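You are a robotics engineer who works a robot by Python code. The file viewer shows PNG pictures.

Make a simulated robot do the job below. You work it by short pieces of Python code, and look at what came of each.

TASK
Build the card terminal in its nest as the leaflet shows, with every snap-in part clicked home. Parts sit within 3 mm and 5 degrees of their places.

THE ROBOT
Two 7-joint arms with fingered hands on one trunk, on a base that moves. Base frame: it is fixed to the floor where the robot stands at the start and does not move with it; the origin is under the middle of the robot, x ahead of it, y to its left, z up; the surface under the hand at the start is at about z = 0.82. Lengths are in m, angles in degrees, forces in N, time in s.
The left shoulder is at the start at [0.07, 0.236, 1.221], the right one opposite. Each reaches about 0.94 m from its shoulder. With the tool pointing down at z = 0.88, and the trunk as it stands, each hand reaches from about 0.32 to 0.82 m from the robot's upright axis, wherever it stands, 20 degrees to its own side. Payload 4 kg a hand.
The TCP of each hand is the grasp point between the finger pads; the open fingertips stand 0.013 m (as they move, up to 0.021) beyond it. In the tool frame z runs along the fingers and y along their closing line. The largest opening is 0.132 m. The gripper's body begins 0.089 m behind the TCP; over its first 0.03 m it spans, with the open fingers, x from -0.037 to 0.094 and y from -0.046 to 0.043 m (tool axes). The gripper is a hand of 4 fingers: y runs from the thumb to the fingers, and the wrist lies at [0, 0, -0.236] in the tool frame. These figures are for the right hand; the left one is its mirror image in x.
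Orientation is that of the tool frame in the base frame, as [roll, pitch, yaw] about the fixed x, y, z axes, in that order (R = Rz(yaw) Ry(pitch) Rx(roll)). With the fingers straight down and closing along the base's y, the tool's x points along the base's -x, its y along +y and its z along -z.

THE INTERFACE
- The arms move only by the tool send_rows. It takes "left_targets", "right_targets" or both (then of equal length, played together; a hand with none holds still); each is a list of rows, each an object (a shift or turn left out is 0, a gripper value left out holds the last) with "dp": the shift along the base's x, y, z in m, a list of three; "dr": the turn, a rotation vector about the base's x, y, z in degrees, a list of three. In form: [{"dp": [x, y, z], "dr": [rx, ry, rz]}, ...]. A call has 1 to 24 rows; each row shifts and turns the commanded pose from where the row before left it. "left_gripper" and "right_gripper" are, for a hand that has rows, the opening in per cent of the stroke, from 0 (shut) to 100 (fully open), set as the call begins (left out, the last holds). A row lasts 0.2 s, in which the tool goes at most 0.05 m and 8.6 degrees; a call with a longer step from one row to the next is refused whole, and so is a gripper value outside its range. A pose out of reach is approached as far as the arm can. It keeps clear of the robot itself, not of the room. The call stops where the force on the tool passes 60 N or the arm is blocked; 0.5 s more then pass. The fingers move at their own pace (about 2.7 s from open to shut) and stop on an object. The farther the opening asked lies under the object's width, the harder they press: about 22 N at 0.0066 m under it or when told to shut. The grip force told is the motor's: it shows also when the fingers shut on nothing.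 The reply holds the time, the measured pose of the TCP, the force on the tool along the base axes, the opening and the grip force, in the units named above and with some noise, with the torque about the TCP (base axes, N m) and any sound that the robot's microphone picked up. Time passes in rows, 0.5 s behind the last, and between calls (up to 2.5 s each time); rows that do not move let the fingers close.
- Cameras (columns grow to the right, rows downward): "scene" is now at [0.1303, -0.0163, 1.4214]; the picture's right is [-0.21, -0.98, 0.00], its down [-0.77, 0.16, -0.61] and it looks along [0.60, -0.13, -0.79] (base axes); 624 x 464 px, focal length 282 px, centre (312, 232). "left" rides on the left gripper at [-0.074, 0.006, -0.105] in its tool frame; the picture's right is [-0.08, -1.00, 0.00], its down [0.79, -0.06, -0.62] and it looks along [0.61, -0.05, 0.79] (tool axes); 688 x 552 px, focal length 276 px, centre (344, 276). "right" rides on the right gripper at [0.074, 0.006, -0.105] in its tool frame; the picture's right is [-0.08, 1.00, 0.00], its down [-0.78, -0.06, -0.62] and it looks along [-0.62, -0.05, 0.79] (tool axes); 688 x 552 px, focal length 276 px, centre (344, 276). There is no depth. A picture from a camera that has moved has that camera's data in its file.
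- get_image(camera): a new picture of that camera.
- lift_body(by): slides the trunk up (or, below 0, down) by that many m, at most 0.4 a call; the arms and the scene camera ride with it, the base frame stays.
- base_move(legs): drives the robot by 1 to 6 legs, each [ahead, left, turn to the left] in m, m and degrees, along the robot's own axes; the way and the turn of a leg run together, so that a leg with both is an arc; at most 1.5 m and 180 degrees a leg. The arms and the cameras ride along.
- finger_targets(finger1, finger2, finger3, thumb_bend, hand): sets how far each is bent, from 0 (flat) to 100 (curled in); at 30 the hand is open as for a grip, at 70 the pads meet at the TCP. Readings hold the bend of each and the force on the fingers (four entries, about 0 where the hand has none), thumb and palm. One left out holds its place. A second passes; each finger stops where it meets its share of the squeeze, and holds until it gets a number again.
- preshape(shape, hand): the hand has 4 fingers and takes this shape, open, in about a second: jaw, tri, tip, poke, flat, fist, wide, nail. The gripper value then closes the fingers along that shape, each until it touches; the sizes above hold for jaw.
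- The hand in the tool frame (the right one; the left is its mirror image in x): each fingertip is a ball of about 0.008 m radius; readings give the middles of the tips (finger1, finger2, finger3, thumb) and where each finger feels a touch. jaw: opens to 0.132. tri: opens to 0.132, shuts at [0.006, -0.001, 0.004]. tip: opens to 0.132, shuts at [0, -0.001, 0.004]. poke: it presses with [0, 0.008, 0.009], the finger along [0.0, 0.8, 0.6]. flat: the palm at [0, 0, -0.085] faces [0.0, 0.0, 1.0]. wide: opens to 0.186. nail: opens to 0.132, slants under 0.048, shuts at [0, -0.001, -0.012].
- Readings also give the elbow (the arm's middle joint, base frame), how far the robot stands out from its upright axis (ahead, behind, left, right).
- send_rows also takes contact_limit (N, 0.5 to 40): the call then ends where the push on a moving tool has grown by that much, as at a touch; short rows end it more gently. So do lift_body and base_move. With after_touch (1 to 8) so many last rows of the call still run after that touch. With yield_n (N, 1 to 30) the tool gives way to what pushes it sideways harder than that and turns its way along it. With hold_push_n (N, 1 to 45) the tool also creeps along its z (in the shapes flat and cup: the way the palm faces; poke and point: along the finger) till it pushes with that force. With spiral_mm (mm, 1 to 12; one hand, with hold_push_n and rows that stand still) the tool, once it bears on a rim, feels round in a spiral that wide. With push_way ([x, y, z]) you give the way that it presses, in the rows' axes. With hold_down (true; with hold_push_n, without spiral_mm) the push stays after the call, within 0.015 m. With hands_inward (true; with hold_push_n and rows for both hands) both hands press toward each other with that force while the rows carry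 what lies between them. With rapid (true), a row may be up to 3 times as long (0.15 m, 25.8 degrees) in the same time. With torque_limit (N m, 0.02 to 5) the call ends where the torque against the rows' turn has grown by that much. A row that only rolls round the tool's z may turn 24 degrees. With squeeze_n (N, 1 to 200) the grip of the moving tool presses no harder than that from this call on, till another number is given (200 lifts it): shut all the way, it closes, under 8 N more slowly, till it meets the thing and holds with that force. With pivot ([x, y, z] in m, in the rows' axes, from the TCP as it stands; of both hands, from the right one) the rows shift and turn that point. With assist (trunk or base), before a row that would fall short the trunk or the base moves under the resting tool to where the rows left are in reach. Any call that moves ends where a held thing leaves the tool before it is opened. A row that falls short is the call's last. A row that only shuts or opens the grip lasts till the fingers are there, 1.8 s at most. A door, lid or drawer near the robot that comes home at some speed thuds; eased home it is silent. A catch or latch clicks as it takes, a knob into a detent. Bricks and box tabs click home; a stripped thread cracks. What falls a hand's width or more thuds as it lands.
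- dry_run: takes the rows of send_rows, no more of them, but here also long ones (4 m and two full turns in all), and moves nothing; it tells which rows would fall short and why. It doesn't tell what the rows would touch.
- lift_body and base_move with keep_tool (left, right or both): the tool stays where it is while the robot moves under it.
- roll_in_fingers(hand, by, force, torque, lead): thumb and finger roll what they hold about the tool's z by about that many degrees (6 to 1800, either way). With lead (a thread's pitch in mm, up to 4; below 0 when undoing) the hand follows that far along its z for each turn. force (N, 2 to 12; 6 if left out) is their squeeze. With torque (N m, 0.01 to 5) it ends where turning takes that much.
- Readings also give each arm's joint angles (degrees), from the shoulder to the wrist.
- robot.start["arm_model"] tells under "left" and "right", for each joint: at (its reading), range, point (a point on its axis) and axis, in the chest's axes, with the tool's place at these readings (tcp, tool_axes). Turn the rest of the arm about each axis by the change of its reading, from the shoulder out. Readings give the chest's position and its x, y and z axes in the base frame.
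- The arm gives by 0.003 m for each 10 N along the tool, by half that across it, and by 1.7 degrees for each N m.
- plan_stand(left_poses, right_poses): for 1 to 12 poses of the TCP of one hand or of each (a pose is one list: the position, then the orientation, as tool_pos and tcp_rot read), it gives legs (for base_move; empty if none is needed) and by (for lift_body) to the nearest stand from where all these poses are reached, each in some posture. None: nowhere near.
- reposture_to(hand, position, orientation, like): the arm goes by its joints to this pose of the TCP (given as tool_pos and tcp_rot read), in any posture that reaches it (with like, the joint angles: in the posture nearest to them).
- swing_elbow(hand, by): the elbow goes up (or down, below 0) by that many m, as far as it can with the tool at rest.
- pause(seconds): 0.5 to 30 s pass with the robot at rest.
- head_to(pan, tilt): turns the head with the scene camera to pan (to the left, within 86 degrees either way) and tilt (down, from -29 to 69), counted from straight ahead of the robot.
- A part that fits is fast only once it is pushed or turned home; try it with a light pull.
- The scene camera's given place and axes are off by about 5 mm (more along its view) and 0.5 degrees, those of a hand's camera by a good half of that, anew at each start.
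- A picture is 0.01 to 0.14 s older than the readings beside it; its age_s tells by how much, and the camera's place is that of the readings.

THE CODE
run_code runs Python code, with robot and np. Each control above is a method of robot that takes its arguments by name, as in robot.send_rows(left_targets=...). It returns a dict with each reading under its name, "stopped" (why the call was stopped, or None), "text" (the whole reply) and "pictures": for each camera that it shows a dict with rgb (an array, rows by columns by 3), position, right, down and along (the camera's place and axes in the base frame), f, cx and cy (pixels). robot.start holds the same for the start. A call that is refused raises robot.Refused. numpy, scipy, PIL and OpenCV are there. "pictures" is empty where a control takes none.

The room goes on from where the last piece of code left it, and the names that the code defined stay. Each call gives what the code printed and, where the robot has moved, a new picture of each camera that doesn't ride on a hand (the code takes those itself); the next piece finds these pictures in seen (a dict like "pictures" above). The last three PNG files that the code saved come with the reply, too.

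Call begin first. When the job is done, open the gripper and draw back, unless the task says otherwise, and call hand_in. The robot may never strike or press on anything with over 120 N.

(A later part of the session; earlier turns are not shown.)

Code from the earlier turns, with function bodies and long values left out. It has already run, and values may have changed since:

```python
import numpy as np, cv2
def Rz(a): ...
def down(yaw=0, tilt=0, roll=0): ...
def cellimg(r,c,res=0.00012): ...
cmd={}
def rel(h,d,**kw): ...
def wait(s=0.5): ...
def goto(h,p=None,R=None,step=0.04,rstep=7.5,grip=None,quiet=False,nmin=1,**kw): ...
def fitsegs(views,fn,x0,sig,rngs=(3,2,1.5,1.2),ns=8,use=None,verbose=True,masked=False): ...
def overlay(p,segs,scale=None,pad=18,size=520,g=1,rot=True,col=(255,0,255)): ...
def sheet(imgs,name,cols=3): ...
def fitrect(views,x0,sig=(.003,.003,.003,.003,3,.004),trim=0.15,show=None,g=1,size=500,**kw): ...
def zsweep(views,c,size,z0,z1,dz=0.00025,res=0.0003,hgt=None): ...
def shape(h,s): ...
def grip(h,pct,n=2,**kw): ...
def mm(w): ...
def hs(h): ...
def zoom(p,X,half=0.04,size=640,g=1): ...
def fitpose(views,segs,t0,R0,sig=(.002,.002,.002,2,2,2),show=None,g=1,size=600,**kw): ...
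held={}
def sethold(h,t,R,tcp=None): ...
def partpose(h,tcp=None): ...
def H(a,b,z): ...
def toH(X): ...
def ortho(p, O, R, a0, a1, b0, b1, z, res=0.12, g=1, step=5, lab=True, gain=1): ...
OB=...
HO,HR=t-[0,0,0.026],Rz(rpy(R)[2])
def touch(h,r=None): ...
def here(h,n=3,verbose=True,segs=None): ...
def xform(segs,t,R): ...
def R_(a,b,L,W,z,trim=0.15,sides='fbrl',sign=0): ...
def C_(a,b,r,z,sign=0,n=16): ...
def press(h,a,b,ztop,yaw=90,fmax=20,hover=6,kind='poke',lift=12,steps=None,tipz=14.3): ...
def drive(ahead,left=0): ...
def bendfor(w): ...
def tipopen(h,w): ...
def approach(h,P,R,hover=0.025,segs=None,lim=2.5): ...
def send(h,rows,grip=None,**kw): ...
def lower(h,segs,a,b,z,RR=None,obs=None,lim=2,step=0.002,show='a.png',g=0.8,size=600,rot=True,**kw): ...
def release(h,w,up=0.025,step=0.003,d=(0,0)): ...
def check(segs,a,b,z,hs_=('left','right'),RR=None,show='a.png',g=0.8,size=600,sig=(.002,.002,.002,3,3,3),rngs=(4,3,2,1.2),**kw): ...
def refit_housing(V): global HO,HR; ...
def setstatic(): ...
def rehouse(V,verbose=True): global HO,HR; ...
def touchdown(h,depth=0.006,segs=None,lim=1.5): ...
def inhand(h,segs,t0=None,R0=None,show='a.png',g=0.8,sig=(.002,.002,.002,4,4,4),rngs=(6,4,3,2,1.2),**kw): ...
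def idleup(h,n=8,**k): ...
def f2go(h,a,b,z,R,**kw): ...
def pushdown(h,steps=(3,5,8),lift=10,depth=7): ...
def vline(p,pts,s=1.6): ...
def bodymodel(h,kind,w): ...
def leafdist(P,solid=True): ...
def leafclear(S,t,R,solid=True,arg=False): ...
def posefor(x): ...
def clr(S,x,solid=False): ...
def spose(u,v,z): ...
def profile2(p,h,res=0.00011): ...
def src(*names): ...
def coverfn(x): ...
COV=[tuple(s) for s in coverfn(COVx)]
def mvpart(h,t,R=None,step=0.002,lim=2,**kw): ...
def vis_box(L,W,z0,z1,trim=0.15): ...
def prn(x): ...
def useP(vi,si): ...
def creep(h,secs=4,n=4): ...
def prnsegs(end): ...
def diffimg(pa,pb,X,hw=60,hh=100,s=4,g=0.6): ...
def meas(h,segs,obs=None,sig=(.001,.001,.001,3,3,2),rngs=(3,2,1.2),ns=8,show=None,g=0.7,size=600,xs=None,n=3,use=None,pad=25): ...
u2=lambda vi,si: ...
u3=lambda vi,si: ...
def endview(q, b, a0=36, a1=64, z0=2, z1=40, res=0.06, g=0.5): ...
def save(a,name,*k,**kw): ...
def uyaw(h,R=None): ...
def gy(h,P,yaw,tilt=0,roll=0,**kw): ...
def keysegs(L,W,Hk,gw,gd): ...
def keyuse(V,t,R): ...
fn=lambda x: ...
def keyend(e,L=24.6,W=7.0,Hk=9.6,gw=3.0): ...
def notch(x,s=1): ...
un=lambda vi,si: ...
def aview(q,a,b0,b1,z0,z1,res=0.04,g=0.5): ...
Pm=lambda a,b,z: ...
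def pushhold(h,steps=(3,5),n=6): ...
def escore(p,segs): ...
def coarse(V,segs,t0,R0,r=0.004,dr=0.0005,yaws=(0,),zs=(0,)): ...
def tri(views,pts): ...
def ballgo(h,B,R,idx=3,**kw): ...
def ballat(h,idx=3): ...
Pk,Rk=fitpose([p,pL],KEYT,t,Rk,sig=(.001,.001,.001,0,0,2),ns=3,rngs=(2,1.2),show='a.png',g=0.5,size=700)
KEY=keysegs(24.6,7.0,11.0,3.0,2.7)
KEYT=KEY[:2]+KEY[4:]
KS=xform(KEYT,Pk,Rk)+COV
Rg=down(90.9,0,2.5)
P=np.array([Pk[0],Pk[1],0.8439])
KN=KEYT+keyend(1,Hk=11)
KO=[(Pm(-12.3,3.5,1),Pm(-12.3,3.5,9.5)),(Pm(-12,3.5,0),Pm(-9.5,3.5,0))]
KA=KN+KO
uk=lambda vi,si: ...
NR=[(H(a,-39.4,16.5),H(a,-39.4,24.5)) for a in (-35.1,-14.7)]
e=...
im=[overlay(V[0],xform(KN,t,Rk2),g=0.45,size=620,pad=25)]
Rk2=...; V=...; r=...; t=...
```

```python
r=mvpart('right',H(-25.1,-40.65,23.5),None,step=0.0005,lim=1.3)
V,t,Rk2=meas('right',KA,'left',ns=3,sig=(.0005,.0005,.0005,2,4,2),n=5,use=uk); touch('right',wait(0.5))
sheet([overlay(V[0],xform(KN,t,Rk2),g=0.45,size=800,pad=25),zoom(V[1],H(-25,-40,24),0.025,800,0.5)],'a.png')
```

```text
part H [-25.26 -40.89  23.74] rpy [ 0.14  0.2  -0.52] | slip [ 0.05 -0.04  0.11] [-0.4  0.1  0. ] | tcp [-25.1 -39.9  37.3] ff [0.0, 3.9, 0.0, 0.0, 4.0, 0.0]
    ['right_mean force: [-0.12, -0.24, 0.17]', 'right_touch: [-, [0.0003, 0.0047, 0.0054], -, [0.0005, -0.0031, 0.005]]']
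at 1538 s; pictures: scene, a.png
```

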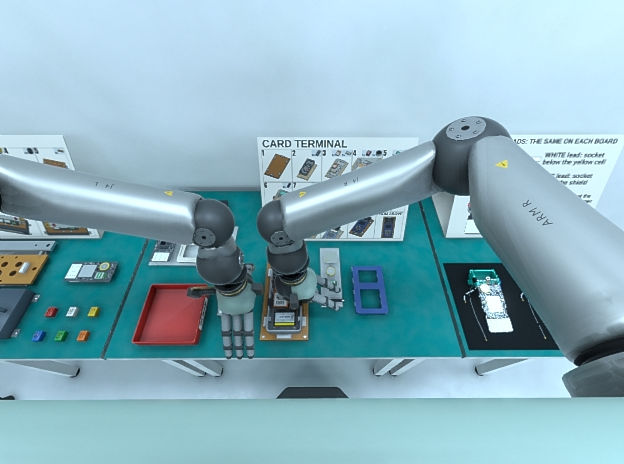

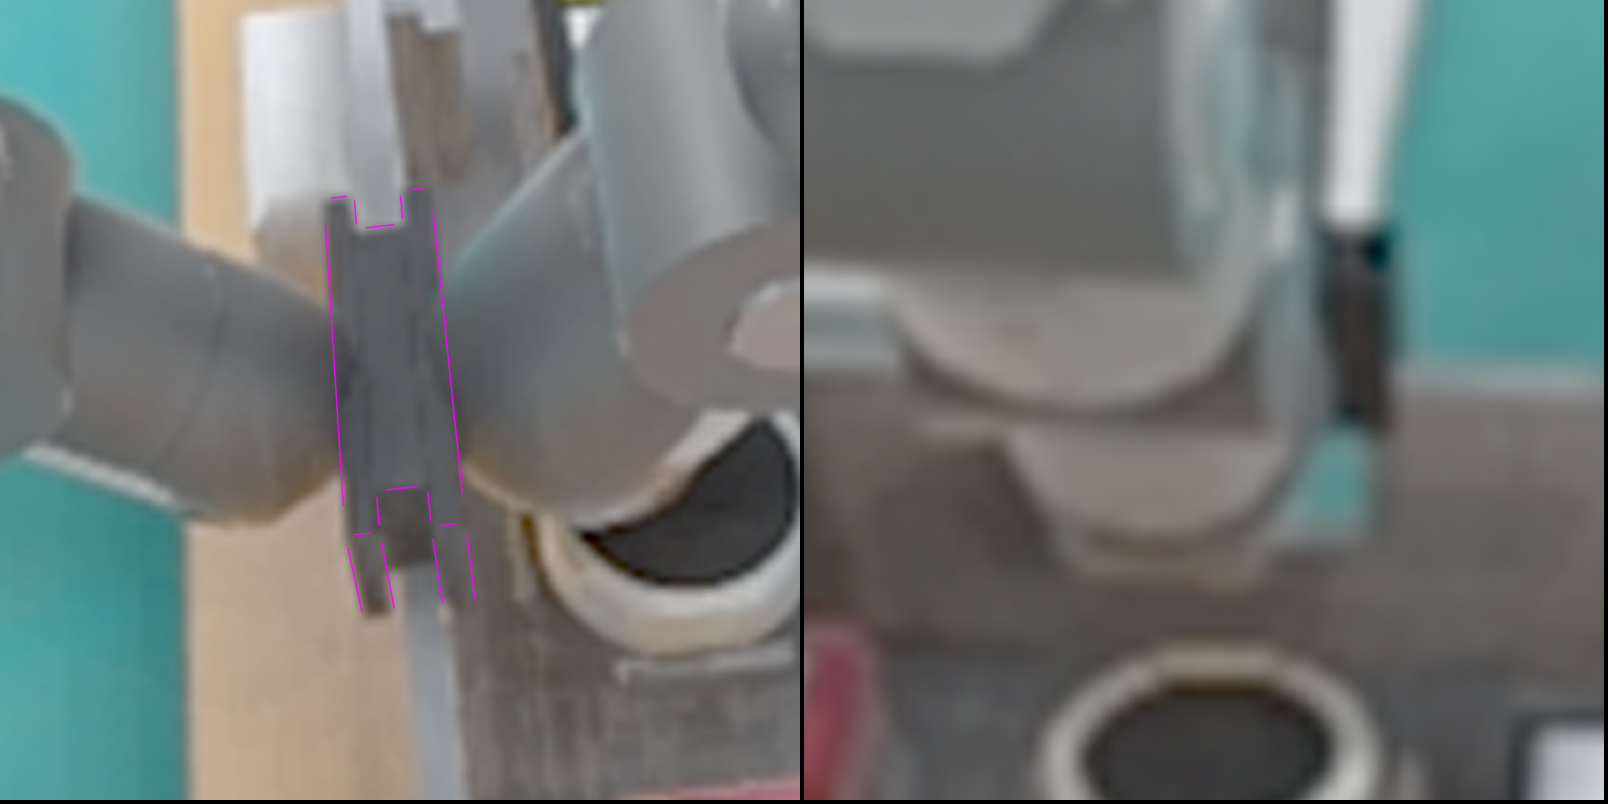

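```python
for zb in (19.0,13.5):
    r=mvpart('right',H(-25.0,-40.7,zb),None,step=0.0007,lim=1.8)
    V,t,Rk2=meas('right',KEYT,ns=3,sig=(.0003,.0005,.0003,1,2,2),n=5); touch('right',wait(0.5))
    if not r['ok']: break
if toH(t)[2]<17:
    r=grip('right',mm(13),4); hs('right')
    r=rel('right',[0,0,0.03],step=0.004,contact_limit=3,quiet=True)
    r=gy('right',H(-22,-40.6,66),90,step=0.02,quiet=True)
    shape('right','jaw'); shape('right','poke'); wait(1)
    ok=press('right',-22,-40.7,26,steps=[4,7],lift=22)
V=[here('right',5,False),here('left',5,False)]
t,Rk2=fitpose(V,KEYT,H(-25,-40.7,15),HR,sig=(.001,.001,.001,3,3,2),ns=3,rngs=(2,1.5,1.2),show='a.png',g=0.5,size=800); print(toH(t))
```

```text
part H [-24.98 -41.02  19.16] rpy [-0.01  0.14 -0.21] | slip [ 0.06  0.06 -0.03] [-0.1 -0.1  0.3] | tcp [-24.9 -40.1  32.8] ff [0.1, 3.9, 0.0, 0.1, 4.0, 0.0]
    ['right_mean force: [-0.1, -0.32, -0.18]', 'right_touch: [-, [-0.0003, 0.0048, 0.0048], -, [0.0001, -0.0034, 0.0051]]']
   >> stopped in row 9 (right hand): the force on the tool changed by as much as was asked; the commanded pose now lies on the row's line, as far along as the tool got
    ['right_touch: [-, [0.0003, 0.0036, 0.0046], -, [-0.0002, -0.0034, 0.0042]]']
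   part H [-24.95 -40.64  14.61] rpy [-0.18  0.64 -0.51] | slip [-0.22 -0.3   0.17] [-0.2  0.5 -0.3] | tcp [-24.6 -39.5  28. ] ff [0.0, 4.2, 0.0, 0.0, 4.2, 0.1]
    ['right_mean force: [-0.26, -0.02, 0.73]', 'right_touch: [-, [0.0, 0.0036, 0.0052], -, [0.0, -0.0029, 0.0039]]']
    right tip w 0.0141 gf 0.1 ff [0.1, 0.1, 0.0, 0.1, 0.4, 0.0] tips [[23.1, 91.2, -4.4], [0.4, 15.0, 5.5], [-22.4, 88.0, -0.3], [0.3, -18.1, 4.0]]
   >> stopped in row 9 (right hand): the force on the tool changed by as much as was asked; the commanded pose now lies on the row's line, as far along as the tool got
touch at [-22.5 -40.6  40.8] tip z 26.5
    ['right_touch: [-, -, -, [-0.001, 0.0032, 0.0141]]']
F 4 tcp [-21.6 -40.4  41.1] force [0.1 0.7 2.7] ff [0.0, 0.0, 0.0, 0.1, 3.4, 0.0] thumb [-0.0001, 0.0002, 0.0028]
    ['right_mean force: [0.15, -0.2, 3.61]', 'right_touch: [-, -, -, [-0.0005, 0.0035, 0.0141]]']
F 7 tcp [-21.7 -40.4  41.6] force [-0.6  0.2  7.4] ff [0.1, 0.0, 0.0, 0.0, 6.9, 0.0] thumb [-0.0006, -0.0006, 0.0042]
    ['right_mean force: [0.22, -0.45, 6.94]', 'right_touch: [-, -, -, [0.0, 0.0038, 0.0149]]']
clicked False
pose [0.5646 0.0281 0.844 ] [-2.84 -0.31  0.12] moved [ 0.31 -0.54 -0.33] [-2.84 -0.32 -0.13]
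[-24.6932 -41.245   14.6677]
at 1566 s; pictures: scene, a.png
```

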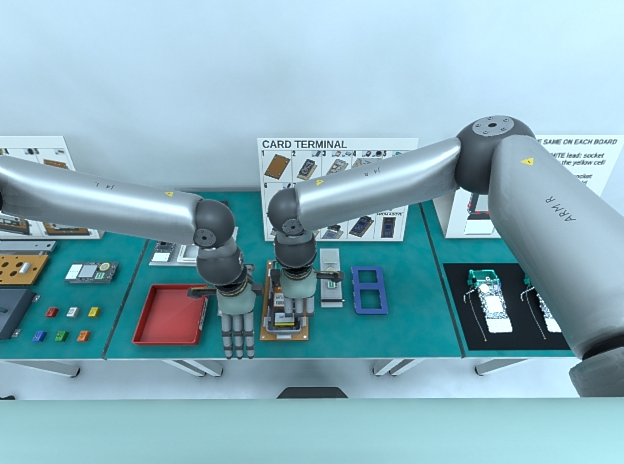

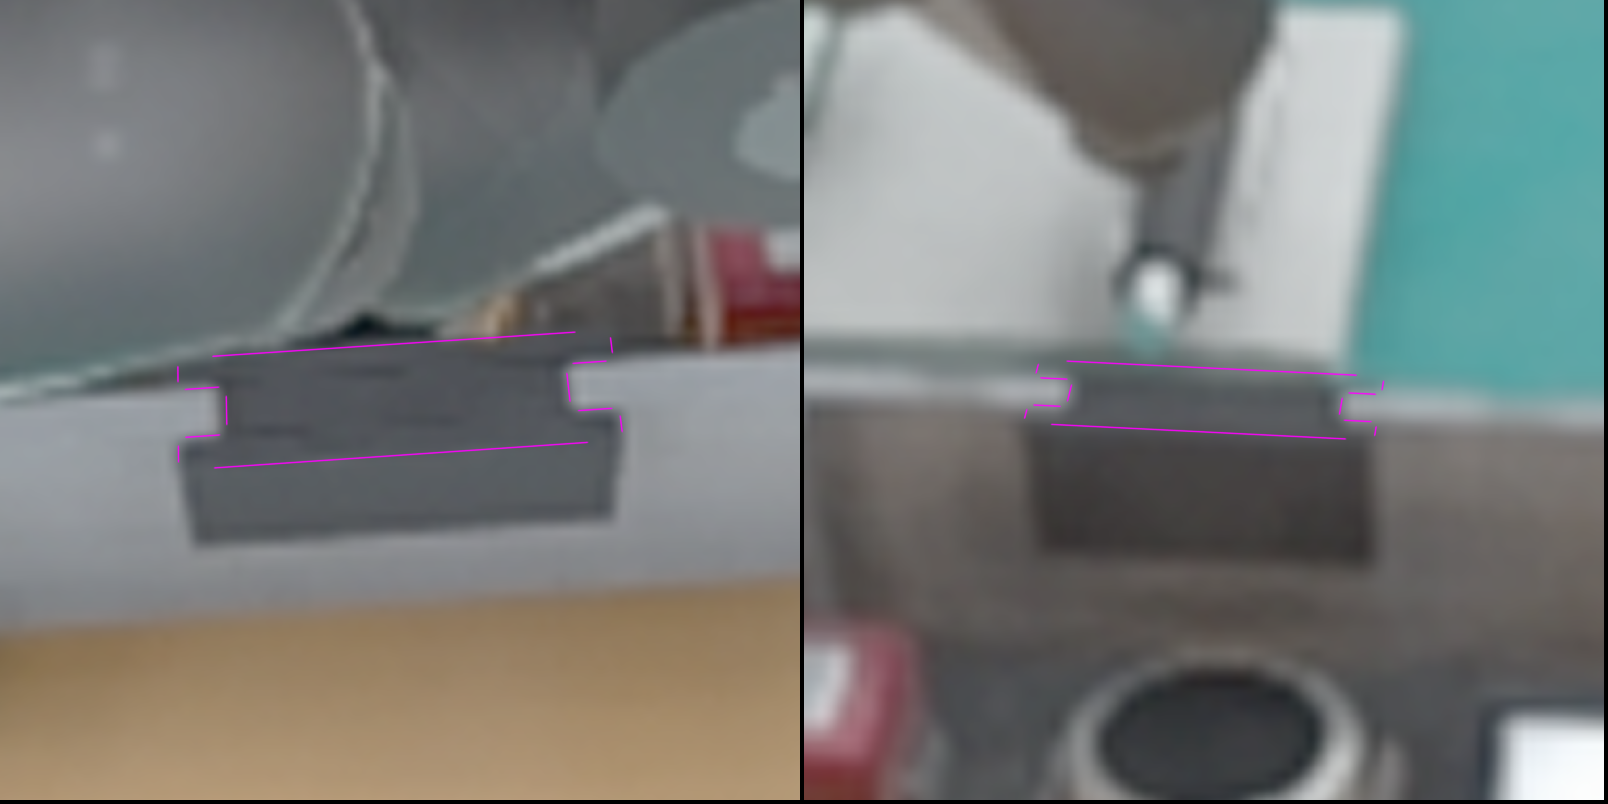

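```python
OB['keyR']=(-37.2,-12.4,-44.2,-37.1,15,25.8)
goto('right',[0.55,-0.05,0.93],down(90),step=0.03,quiet=True); goto('left',[0.55,0.19,0.93],down(90),step=0.03,quiet=True)
shape('right','jaw'); shape('right','wide')
drive(0.07,0.075)
sheet([cellimg(1,1),cellimg(1,2)],'a.png',2); sheet([cellimg(1,3),cellimg(1,4)],'b.png',2)
```

```text
chest [0.2484 0.0753 1.3414] [0.2507, 0.0204, -11.8] None
at 1573 s; pictures: scene, a.png, b.png
```

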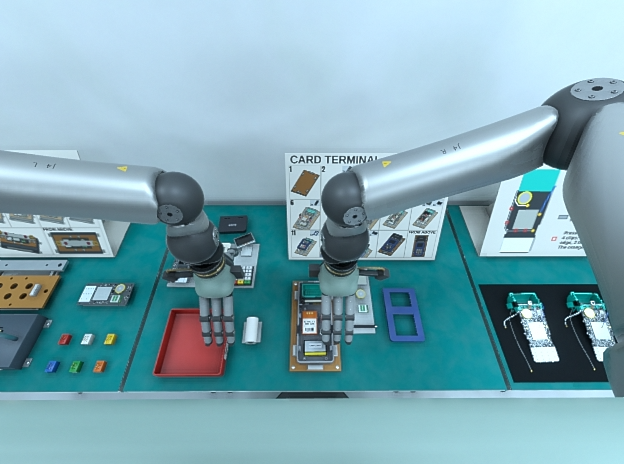

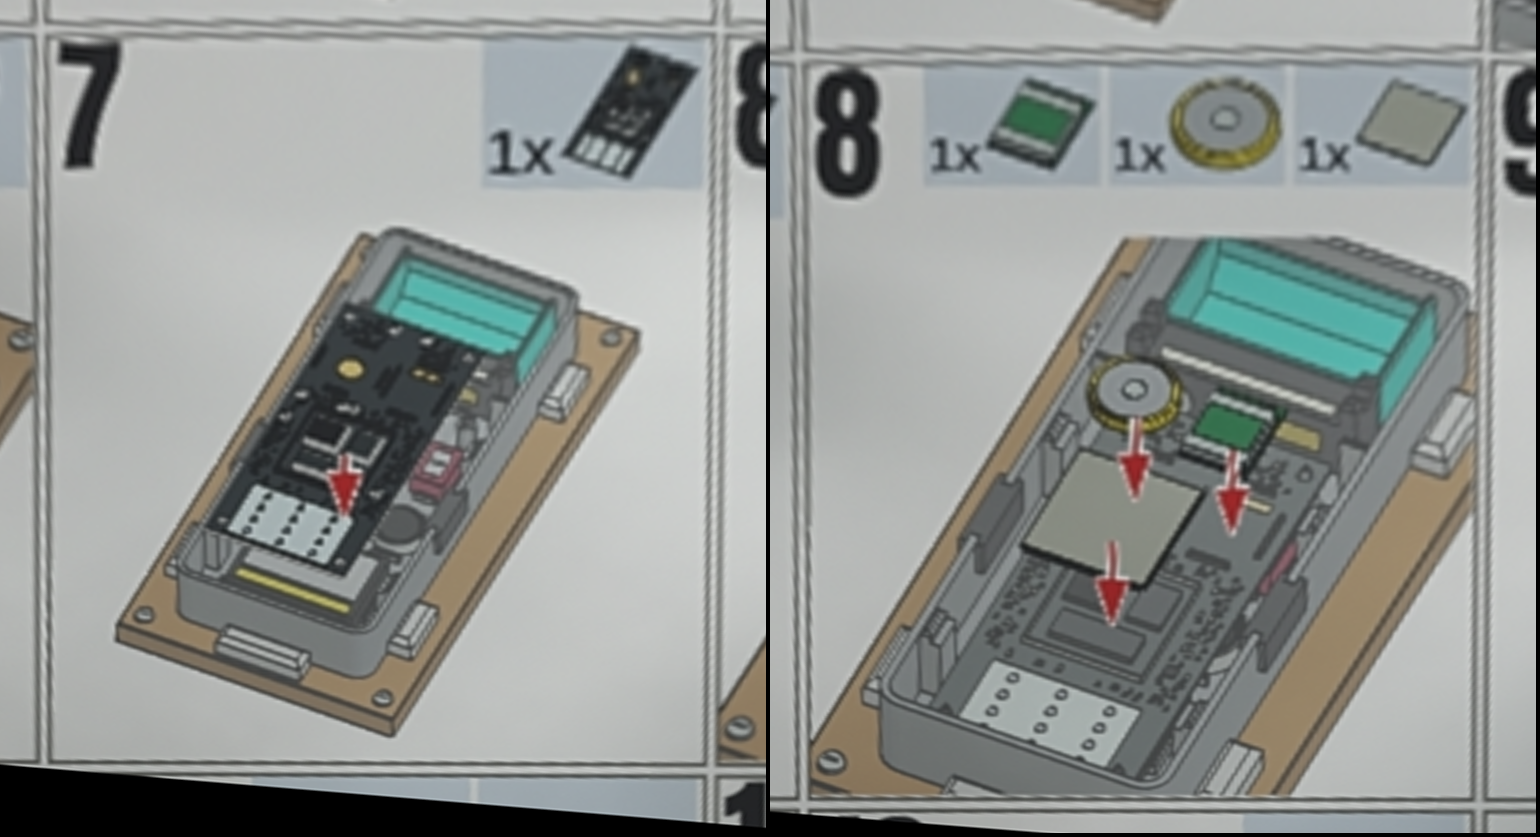

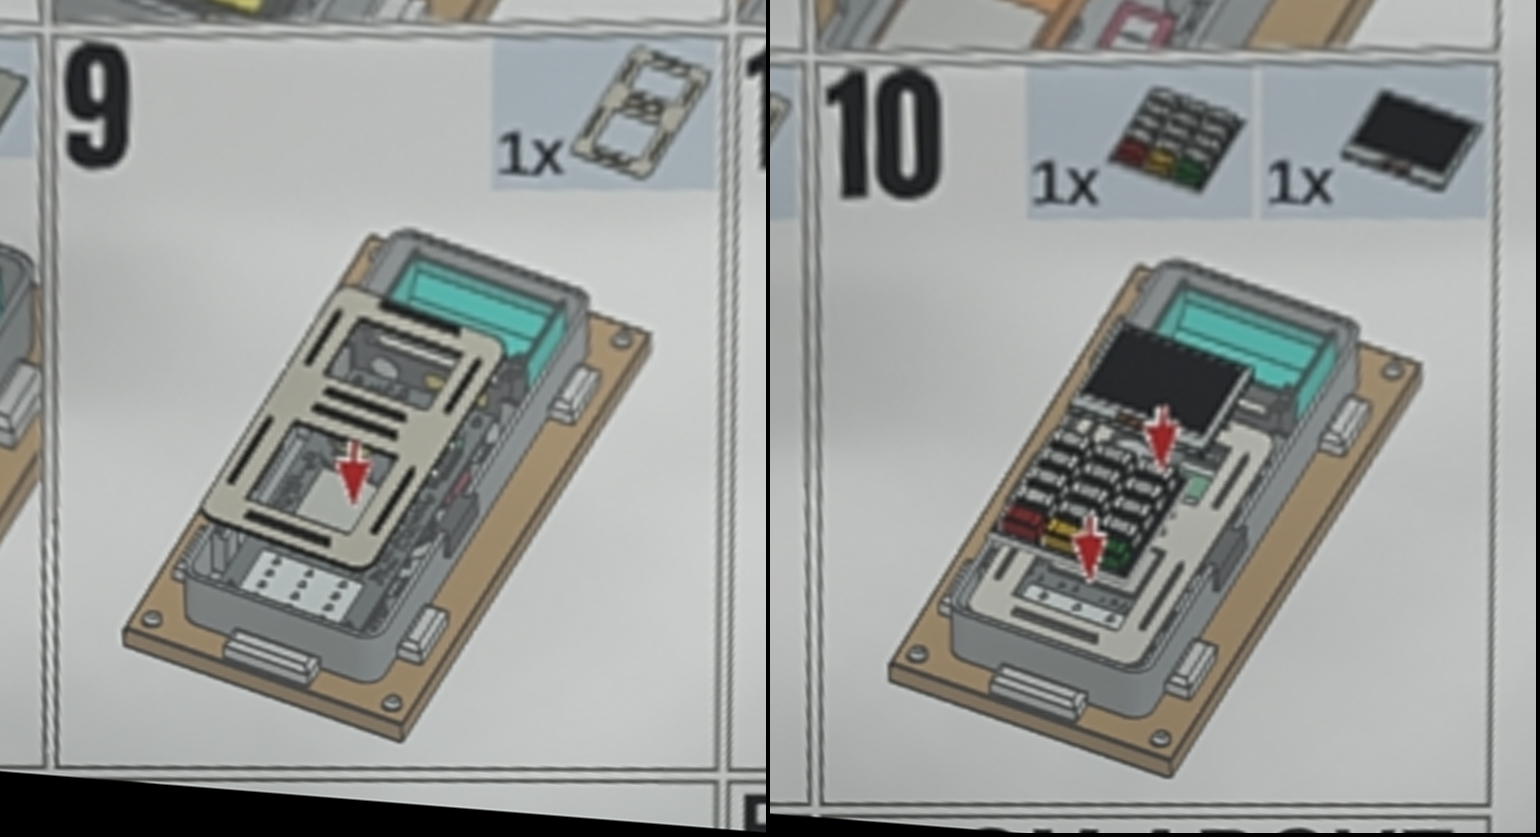

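```python
BVV=[]
for P,yw in (([0.755,0.42,0.885],90),([0.775,0.436,0.885],175),([0.745,0.436,0.885],0),([0.755,0.46,0.885],255)):
    r=gy('left',P,yw,step=0.035); BVV.append(here('left',5))
sheet([zoom(q,[0.758,0.436,0.833],0.075,930,0.6) for q in BVV],'a.png',2)
```

```text
left t=1574.8 pos [0.7544 0.4194 0.8848] rot [-0.1  0.1 89.9] F [-0.8 -0.2  0.3] w 0.1854 gf 0.1 stop None
left loc: pts 64/82 edges 0 corr [0.  0.3 0.3] sd [0.08 0.12 0.27] tcp [0.7548 0.4199 0.8848] [-0.1   0.1  89.99]
left t=1578.2 pos [0.774  0.4366 0.886 ] rot [  0.2  -0.2 175.2] F [-0.6 -0.5 -0.5] w 0.1854 gf 0.1 stop None
left loc: pts 99/124 edges 0 corr [-1.2  0.8  0.3] sd [0.09 0.07 0.18] tcp [0.7736 0.4369 0.8846] [  0.19  -0.2  175.06]
left t=1582.0 pos [0.7604 0.4371 0.8872] rot [ 0.1  0.3 87.4] F [-0.4 -0.5 -0.6] w 0.1854 gf 0.1 stop None
left t=1584.9 pos [0.7459 0.435  0.8844] rot [-0.4  0.2 -0.2] F [-0.1  0.2 -0.1] w 0.1854 gf 0.0 stop None
left loc: pts 67/78 edges 0 corr [-0.1 -0.2  0.7] sd [0.1  0.08 0.18] tcp [0.7455 0.4348 0.8854] [-0.38  0.21  0.01]
left t=1588.2 pos [0.7494 0.4433 0.8847] rot [ 0.3  0.1 85.1] F [-0.4 -0.7 -0.7] w 0.1854 gf 0.1 stop None
left t=1590.9 pos [0.7524 0.4503 0.8851] rot [  0.5  -0.1 170.1] F [ 0.6  0.1 -0.2] w 0.1854 gf 0.0 stop None
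left t=1593.7 pos [0.7555 0.459  0.8848] rot [   0.2   -0.2 -104.8] F [-0.2 -0.4 -0.3] w 0.1854 gf 0.1 stop None
left loc: pts 99/111 edges 0 corr [-0.8  0.5  0.1] sd [0.06 0.07 0.18] tcp [0.7544 0.4594 0.8848] [   0.21   -0.21 -105.16]
at 1594 s; pictures: scene, a.png
```

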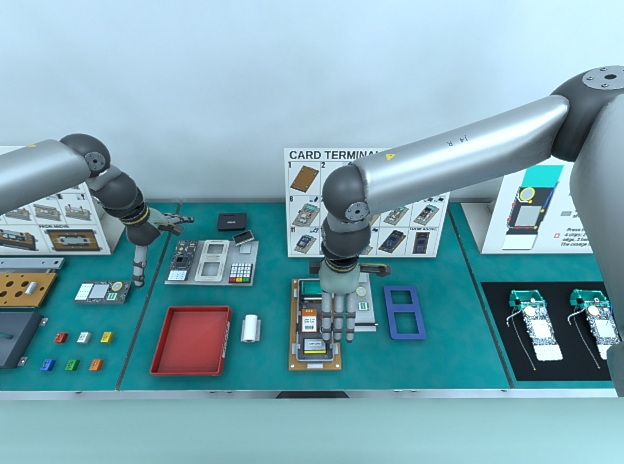

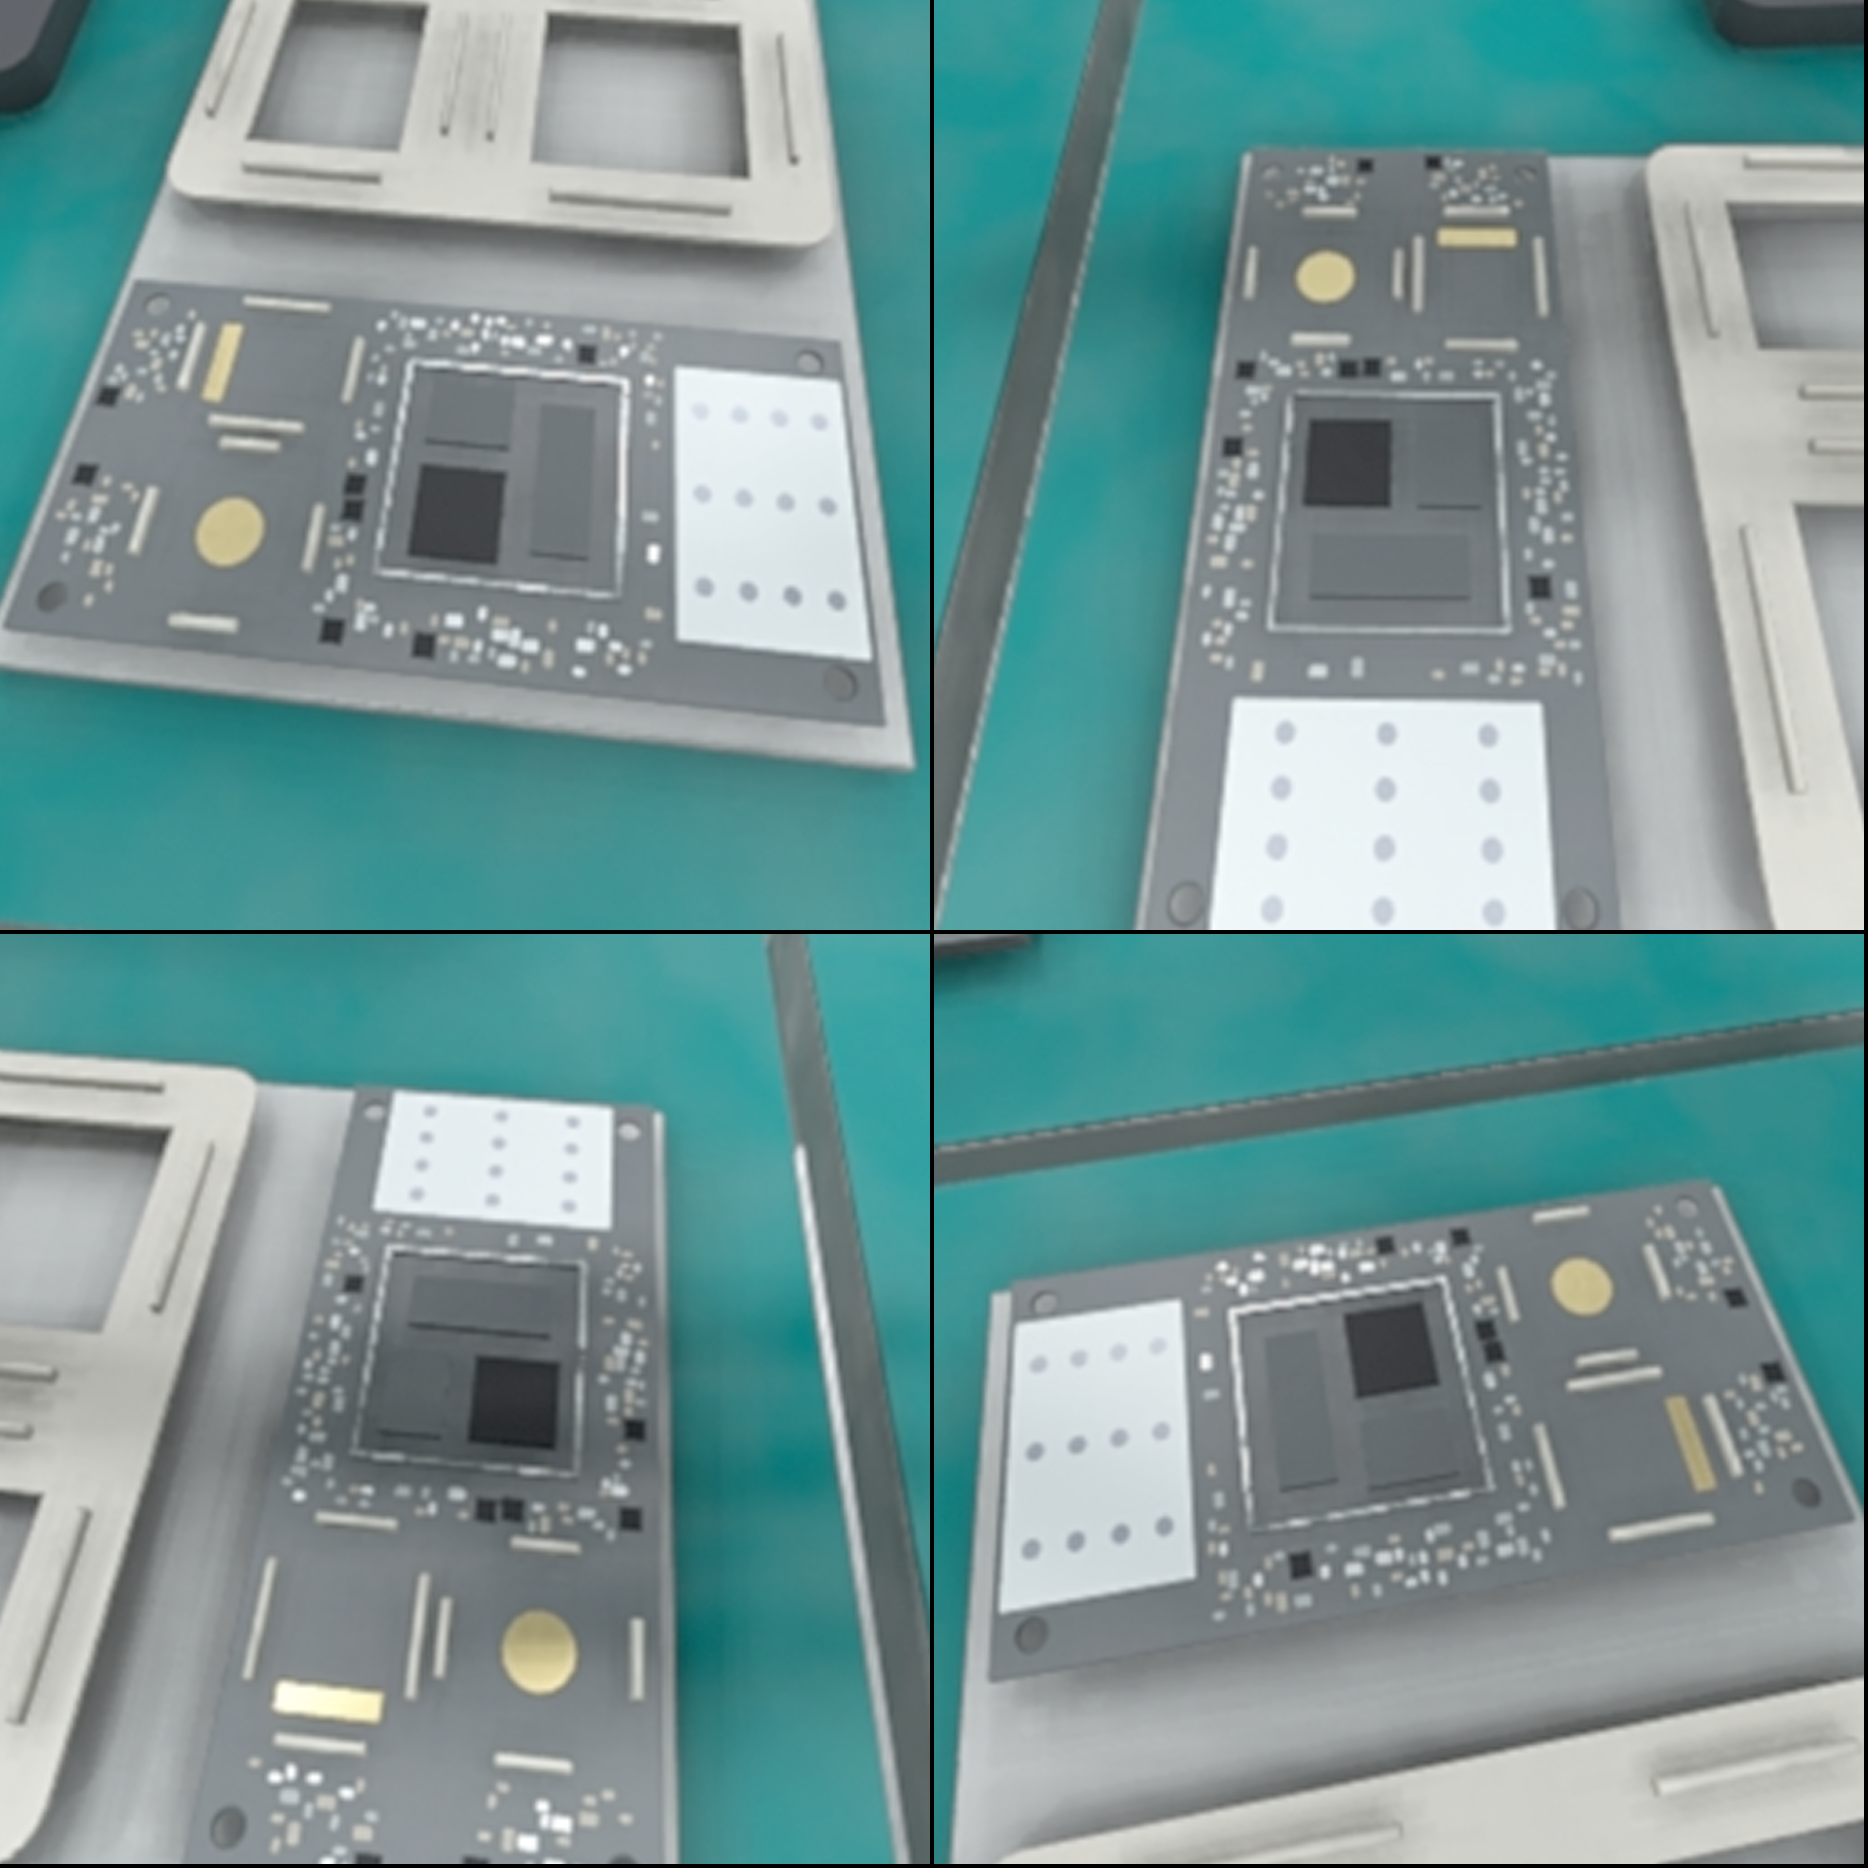

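```python
x=fitrect(BVV,[0.758,0.436,0.128,0.058,0,0.8328],rngs=(5,3,2,1.2)); Pb=np.array([x[0],x[1],x[5]]); Rb=Rz(x[4]); bx=x.copy()
sheet([ortho(q,Pb,Rb,-68,68,-33,33,0,res=0.1,g=0.6,step=5) for q in (BVV[0],BVV[3])],'a.png',2)
def zs(a,b,w,h=None,z0=-0.002,z1=0.005):
    c=Pb+Rb@np.array([a,b,0])/1e3; z,s=zsweep(BVV,c[:2],w/1e3,Pb[2]+z0,Pb[2]+z1,dz=0.0001,res=0.0002,hgt=(h or w)/1e3); return round((z-Pb[2])*1e3,2),s
print('white',zs(-50,0,30,20),'gold',zs(37,14,12))
```

```text
fit [ 0.75951  0.43598  0.12614  0.05744 -1.22158  0.83315] sd [0.00003 0.00004 0.00008 0.00009 0.08532 0.0001 ] med|r| 0.28 n=120
white (np.float64(0.1), np.float64(0.757)) gold (np.float64(-0.3), np.float64(0.924))
at 1594 s; pictures: a.png
```

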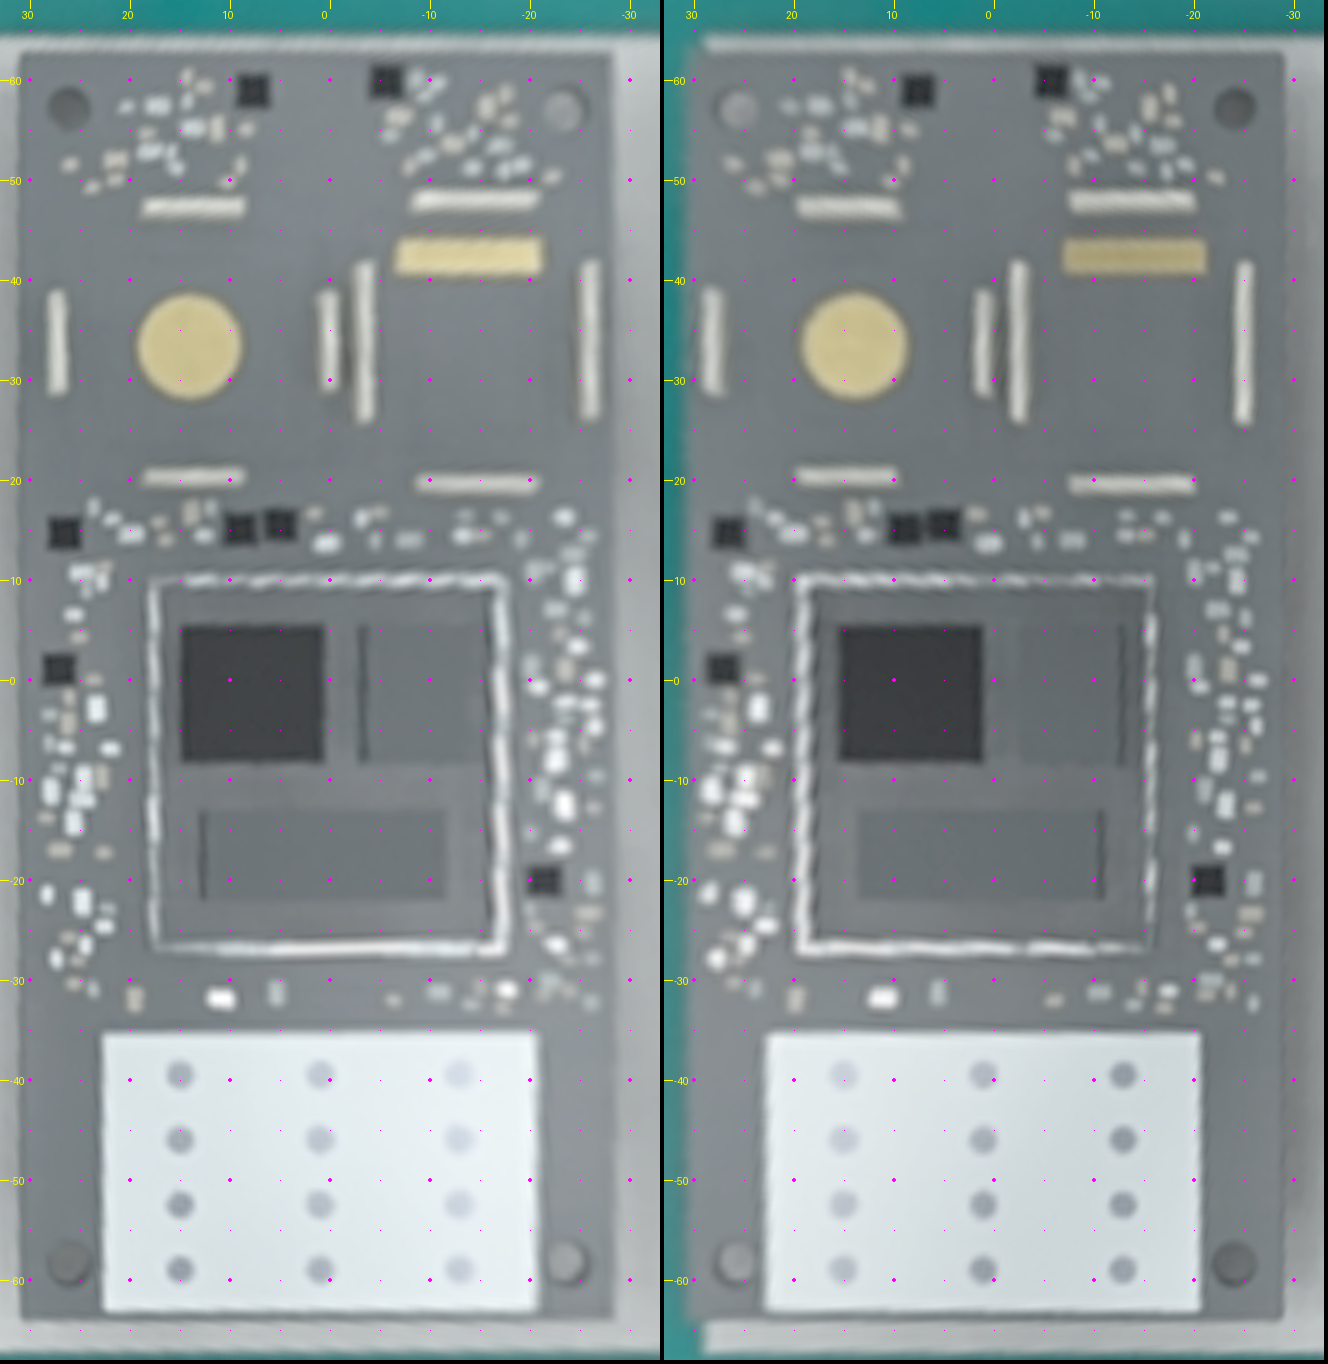

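```python
Pb=Pb+Rb@Pm(-0.55,1.15,0)        # origin: middle of the four holes, on the top face
BRD=R_(-48.75,-0.15,27.8,43.5,0.1,0.12,sign=1)+R_(43.0,-15.2,3.4,14.3,-0.1,0.15,sign=1)+C_(33.9,12.8,5.2,-0.1,sign=1,n=8)+R_(-0.9,6.8,13.6,14.2,0.8,0.15,sign=-1)
def bfn(x):
    return xform(R_(x[0],x[1],x[2],x[3],x[4],0.12,sign=1)+R_(x[5],x[6],x[7],x[8],x[9],0.15,sign=1)+C_(x[10],x[11],x[12],x[9],sign=1,n=8)+R_(x[13],x[14],x[15],x[16],x[17],0.15,sign=-1),Pb,Rb)
x=fitsegs(BVV,bfn,[-48.75,-0.15,27.8,43.5,0.1,43.0,-15.2,3.4,14.3,-0.1,33.9,12.8,5.2,-0.9,6.8,13.6,14.2,0.8],[.5]*18,rngs=(2,1.5,1.2),ns=5)
BRD=R_(x[0],x[1],x[2],x[3],x[4],0.12,sign=1)+R_(x[5],x[6],x[7],x[8],x[9],0.15,sign=1)+C_(x[10],x[11],x[12],x[9],sign=1,n=8)+R_(x[13],x[14],x[15],x[16],x[17],0.15,sign=-1); brdx=x.copy()
BS=xform(BRD,Pb,Rb)
r=gy('left',[0.75,0.436,0.885],88.8,step=0.03,quiet=True); tipopen('left',30); hs('left')
Rg=down(88.8,0,1); P=Pb+Rb@Pm(-10.2,0,0)
p,ok=approach('left',P+[0,0,0.0195],Rg,hover=0.015,segs=BS)
save(zoom(p,Pb+Rb@Pm(-8,0,3),0.04,1100,0.6),'a.png')
```

```text
fit [-48.61583  -0.16389  27.75023  43.27214   0.14574  42.98759 -15.11785   3.35999  14.3441   -0.20402  33.99005  12.89869   5.35843  -0.92914   6.88017
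  14.08242  14.13021   0.7615 ] sd [0.02891 0.02885 0.05404 0.05882 0.08273 0.02943 0.03161 0.05552 0.06215 0.05107 0.02694 0.02567 0.01947 0.05532 0.04846 0.10864 0.09541 0.13157] med|r| 0.15 n=400
    left tip w 0.0308 gf 0.0 ff [0.0, 0.0, 0.0, 0.0, 0.0, 0.0] tips [[-23.0, 101.9, -11.6], [0.3, 22.5, 4.7], [22.7, 102.6, -12.5], [-0.2, -24.9, 2.5]]
left loc: pts 38/50 edges 51 corr [-0.1 -0.5  0.1] sd [0.06 0.11 0.19] tcp [0.7497 0.4375 0.8681] [ 1.2  0.2 88.5]
approach ok True err [ 0.5  -0.7   0.45] sd [0.06 0.11 0.18]
    left tip w 0.031 gf 0.1 ff [0.0, 0.0, 0.0, 0.1, 0.0, 0.1] tips [[-23.0, 101.9, -11.6], [0.3, 22.5, 4.7], [22.7, 102.6, -12.5], [-0.2, -24.9, 2.5]]
at 1610 s; pictures: scene, a.png
```

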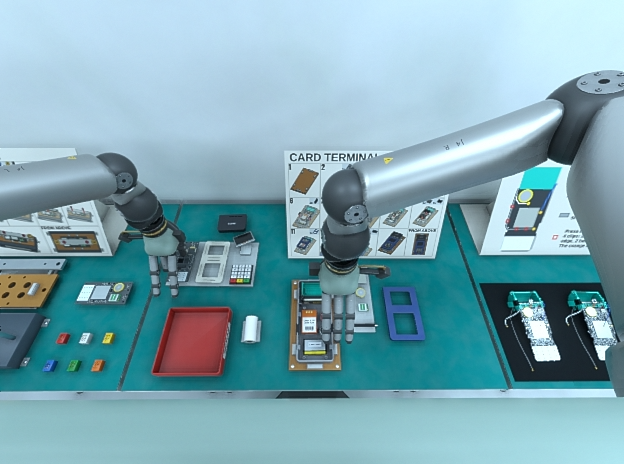

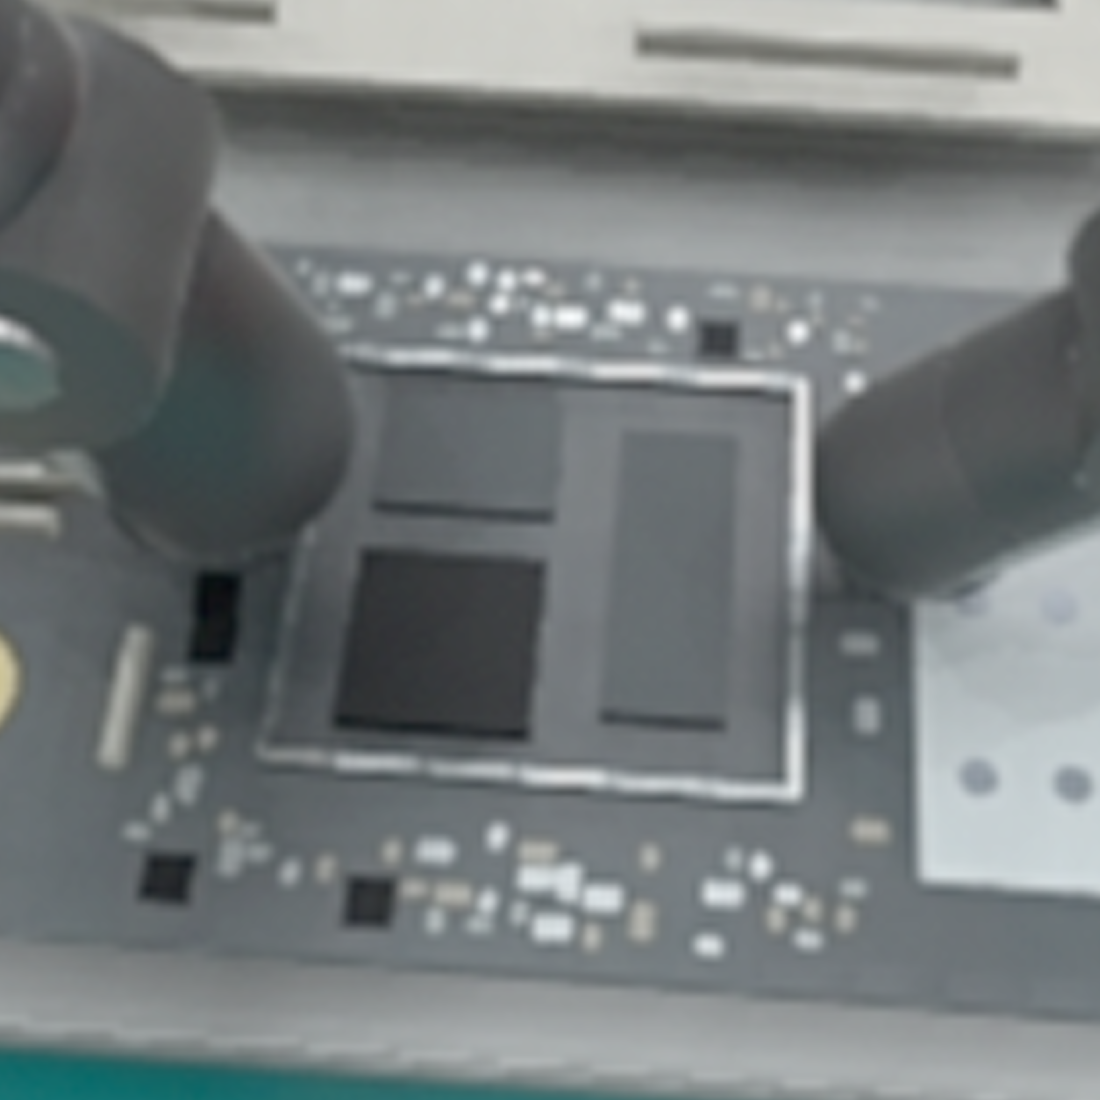

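```python
r=goto('left',Pb+Rb@Pm(-9,0,13.5),Rg,step=0.0006,contact_limit=1.5,quiet=True); touch('left',r)
r=send('left',[{'dp':[0,0,0]}]*6,hold_push_n=2,push_way=[0,0,-1]); touch('left',r); hs('left')
p=here('left',4,segs=BS); print(Rb.T@(cmd['left'][0]-Pb)*1e3)
save(zoom(p,Pb+Rb@Pm(-8,0,3),0.04,1100,0.6),'a.png')
```

```text
>> stopped in row 10 (left hand): the force on the tool changed by as much as was asked; the commanded pose now lies on the row's line, as far along as the tool got
    ['left_touch: [-, -, -, [0.001, -0.0272, 0.0147]]']
    ['left_mean force: [0.04, -0.1, 1.88]', 'left_touch: [-, -, -, [0.001, -0.0266, 0.0151]]']
    left tip w 0.0294 gf 0.1 ff [0.0, 0.0, 0.0, 0.0, 1.6, 0.0] tips [[-23.0, 101.9, -11.6], [0.3, 22.5, 4.7], [22.7, 102.6, -12.5], [0.1, -23.8, 4.0]]
left loc: pts 29/35 edges 41 corr [0.8 0.2 0. ] sd [0.06 0.1  0.17] tcp [0.75   0.4369 0.8485] [ 1.  -0.1 89. ]
[-8.9524 -0.4323 15.3513]
at 1615 s; pictures: scene, a.png
```

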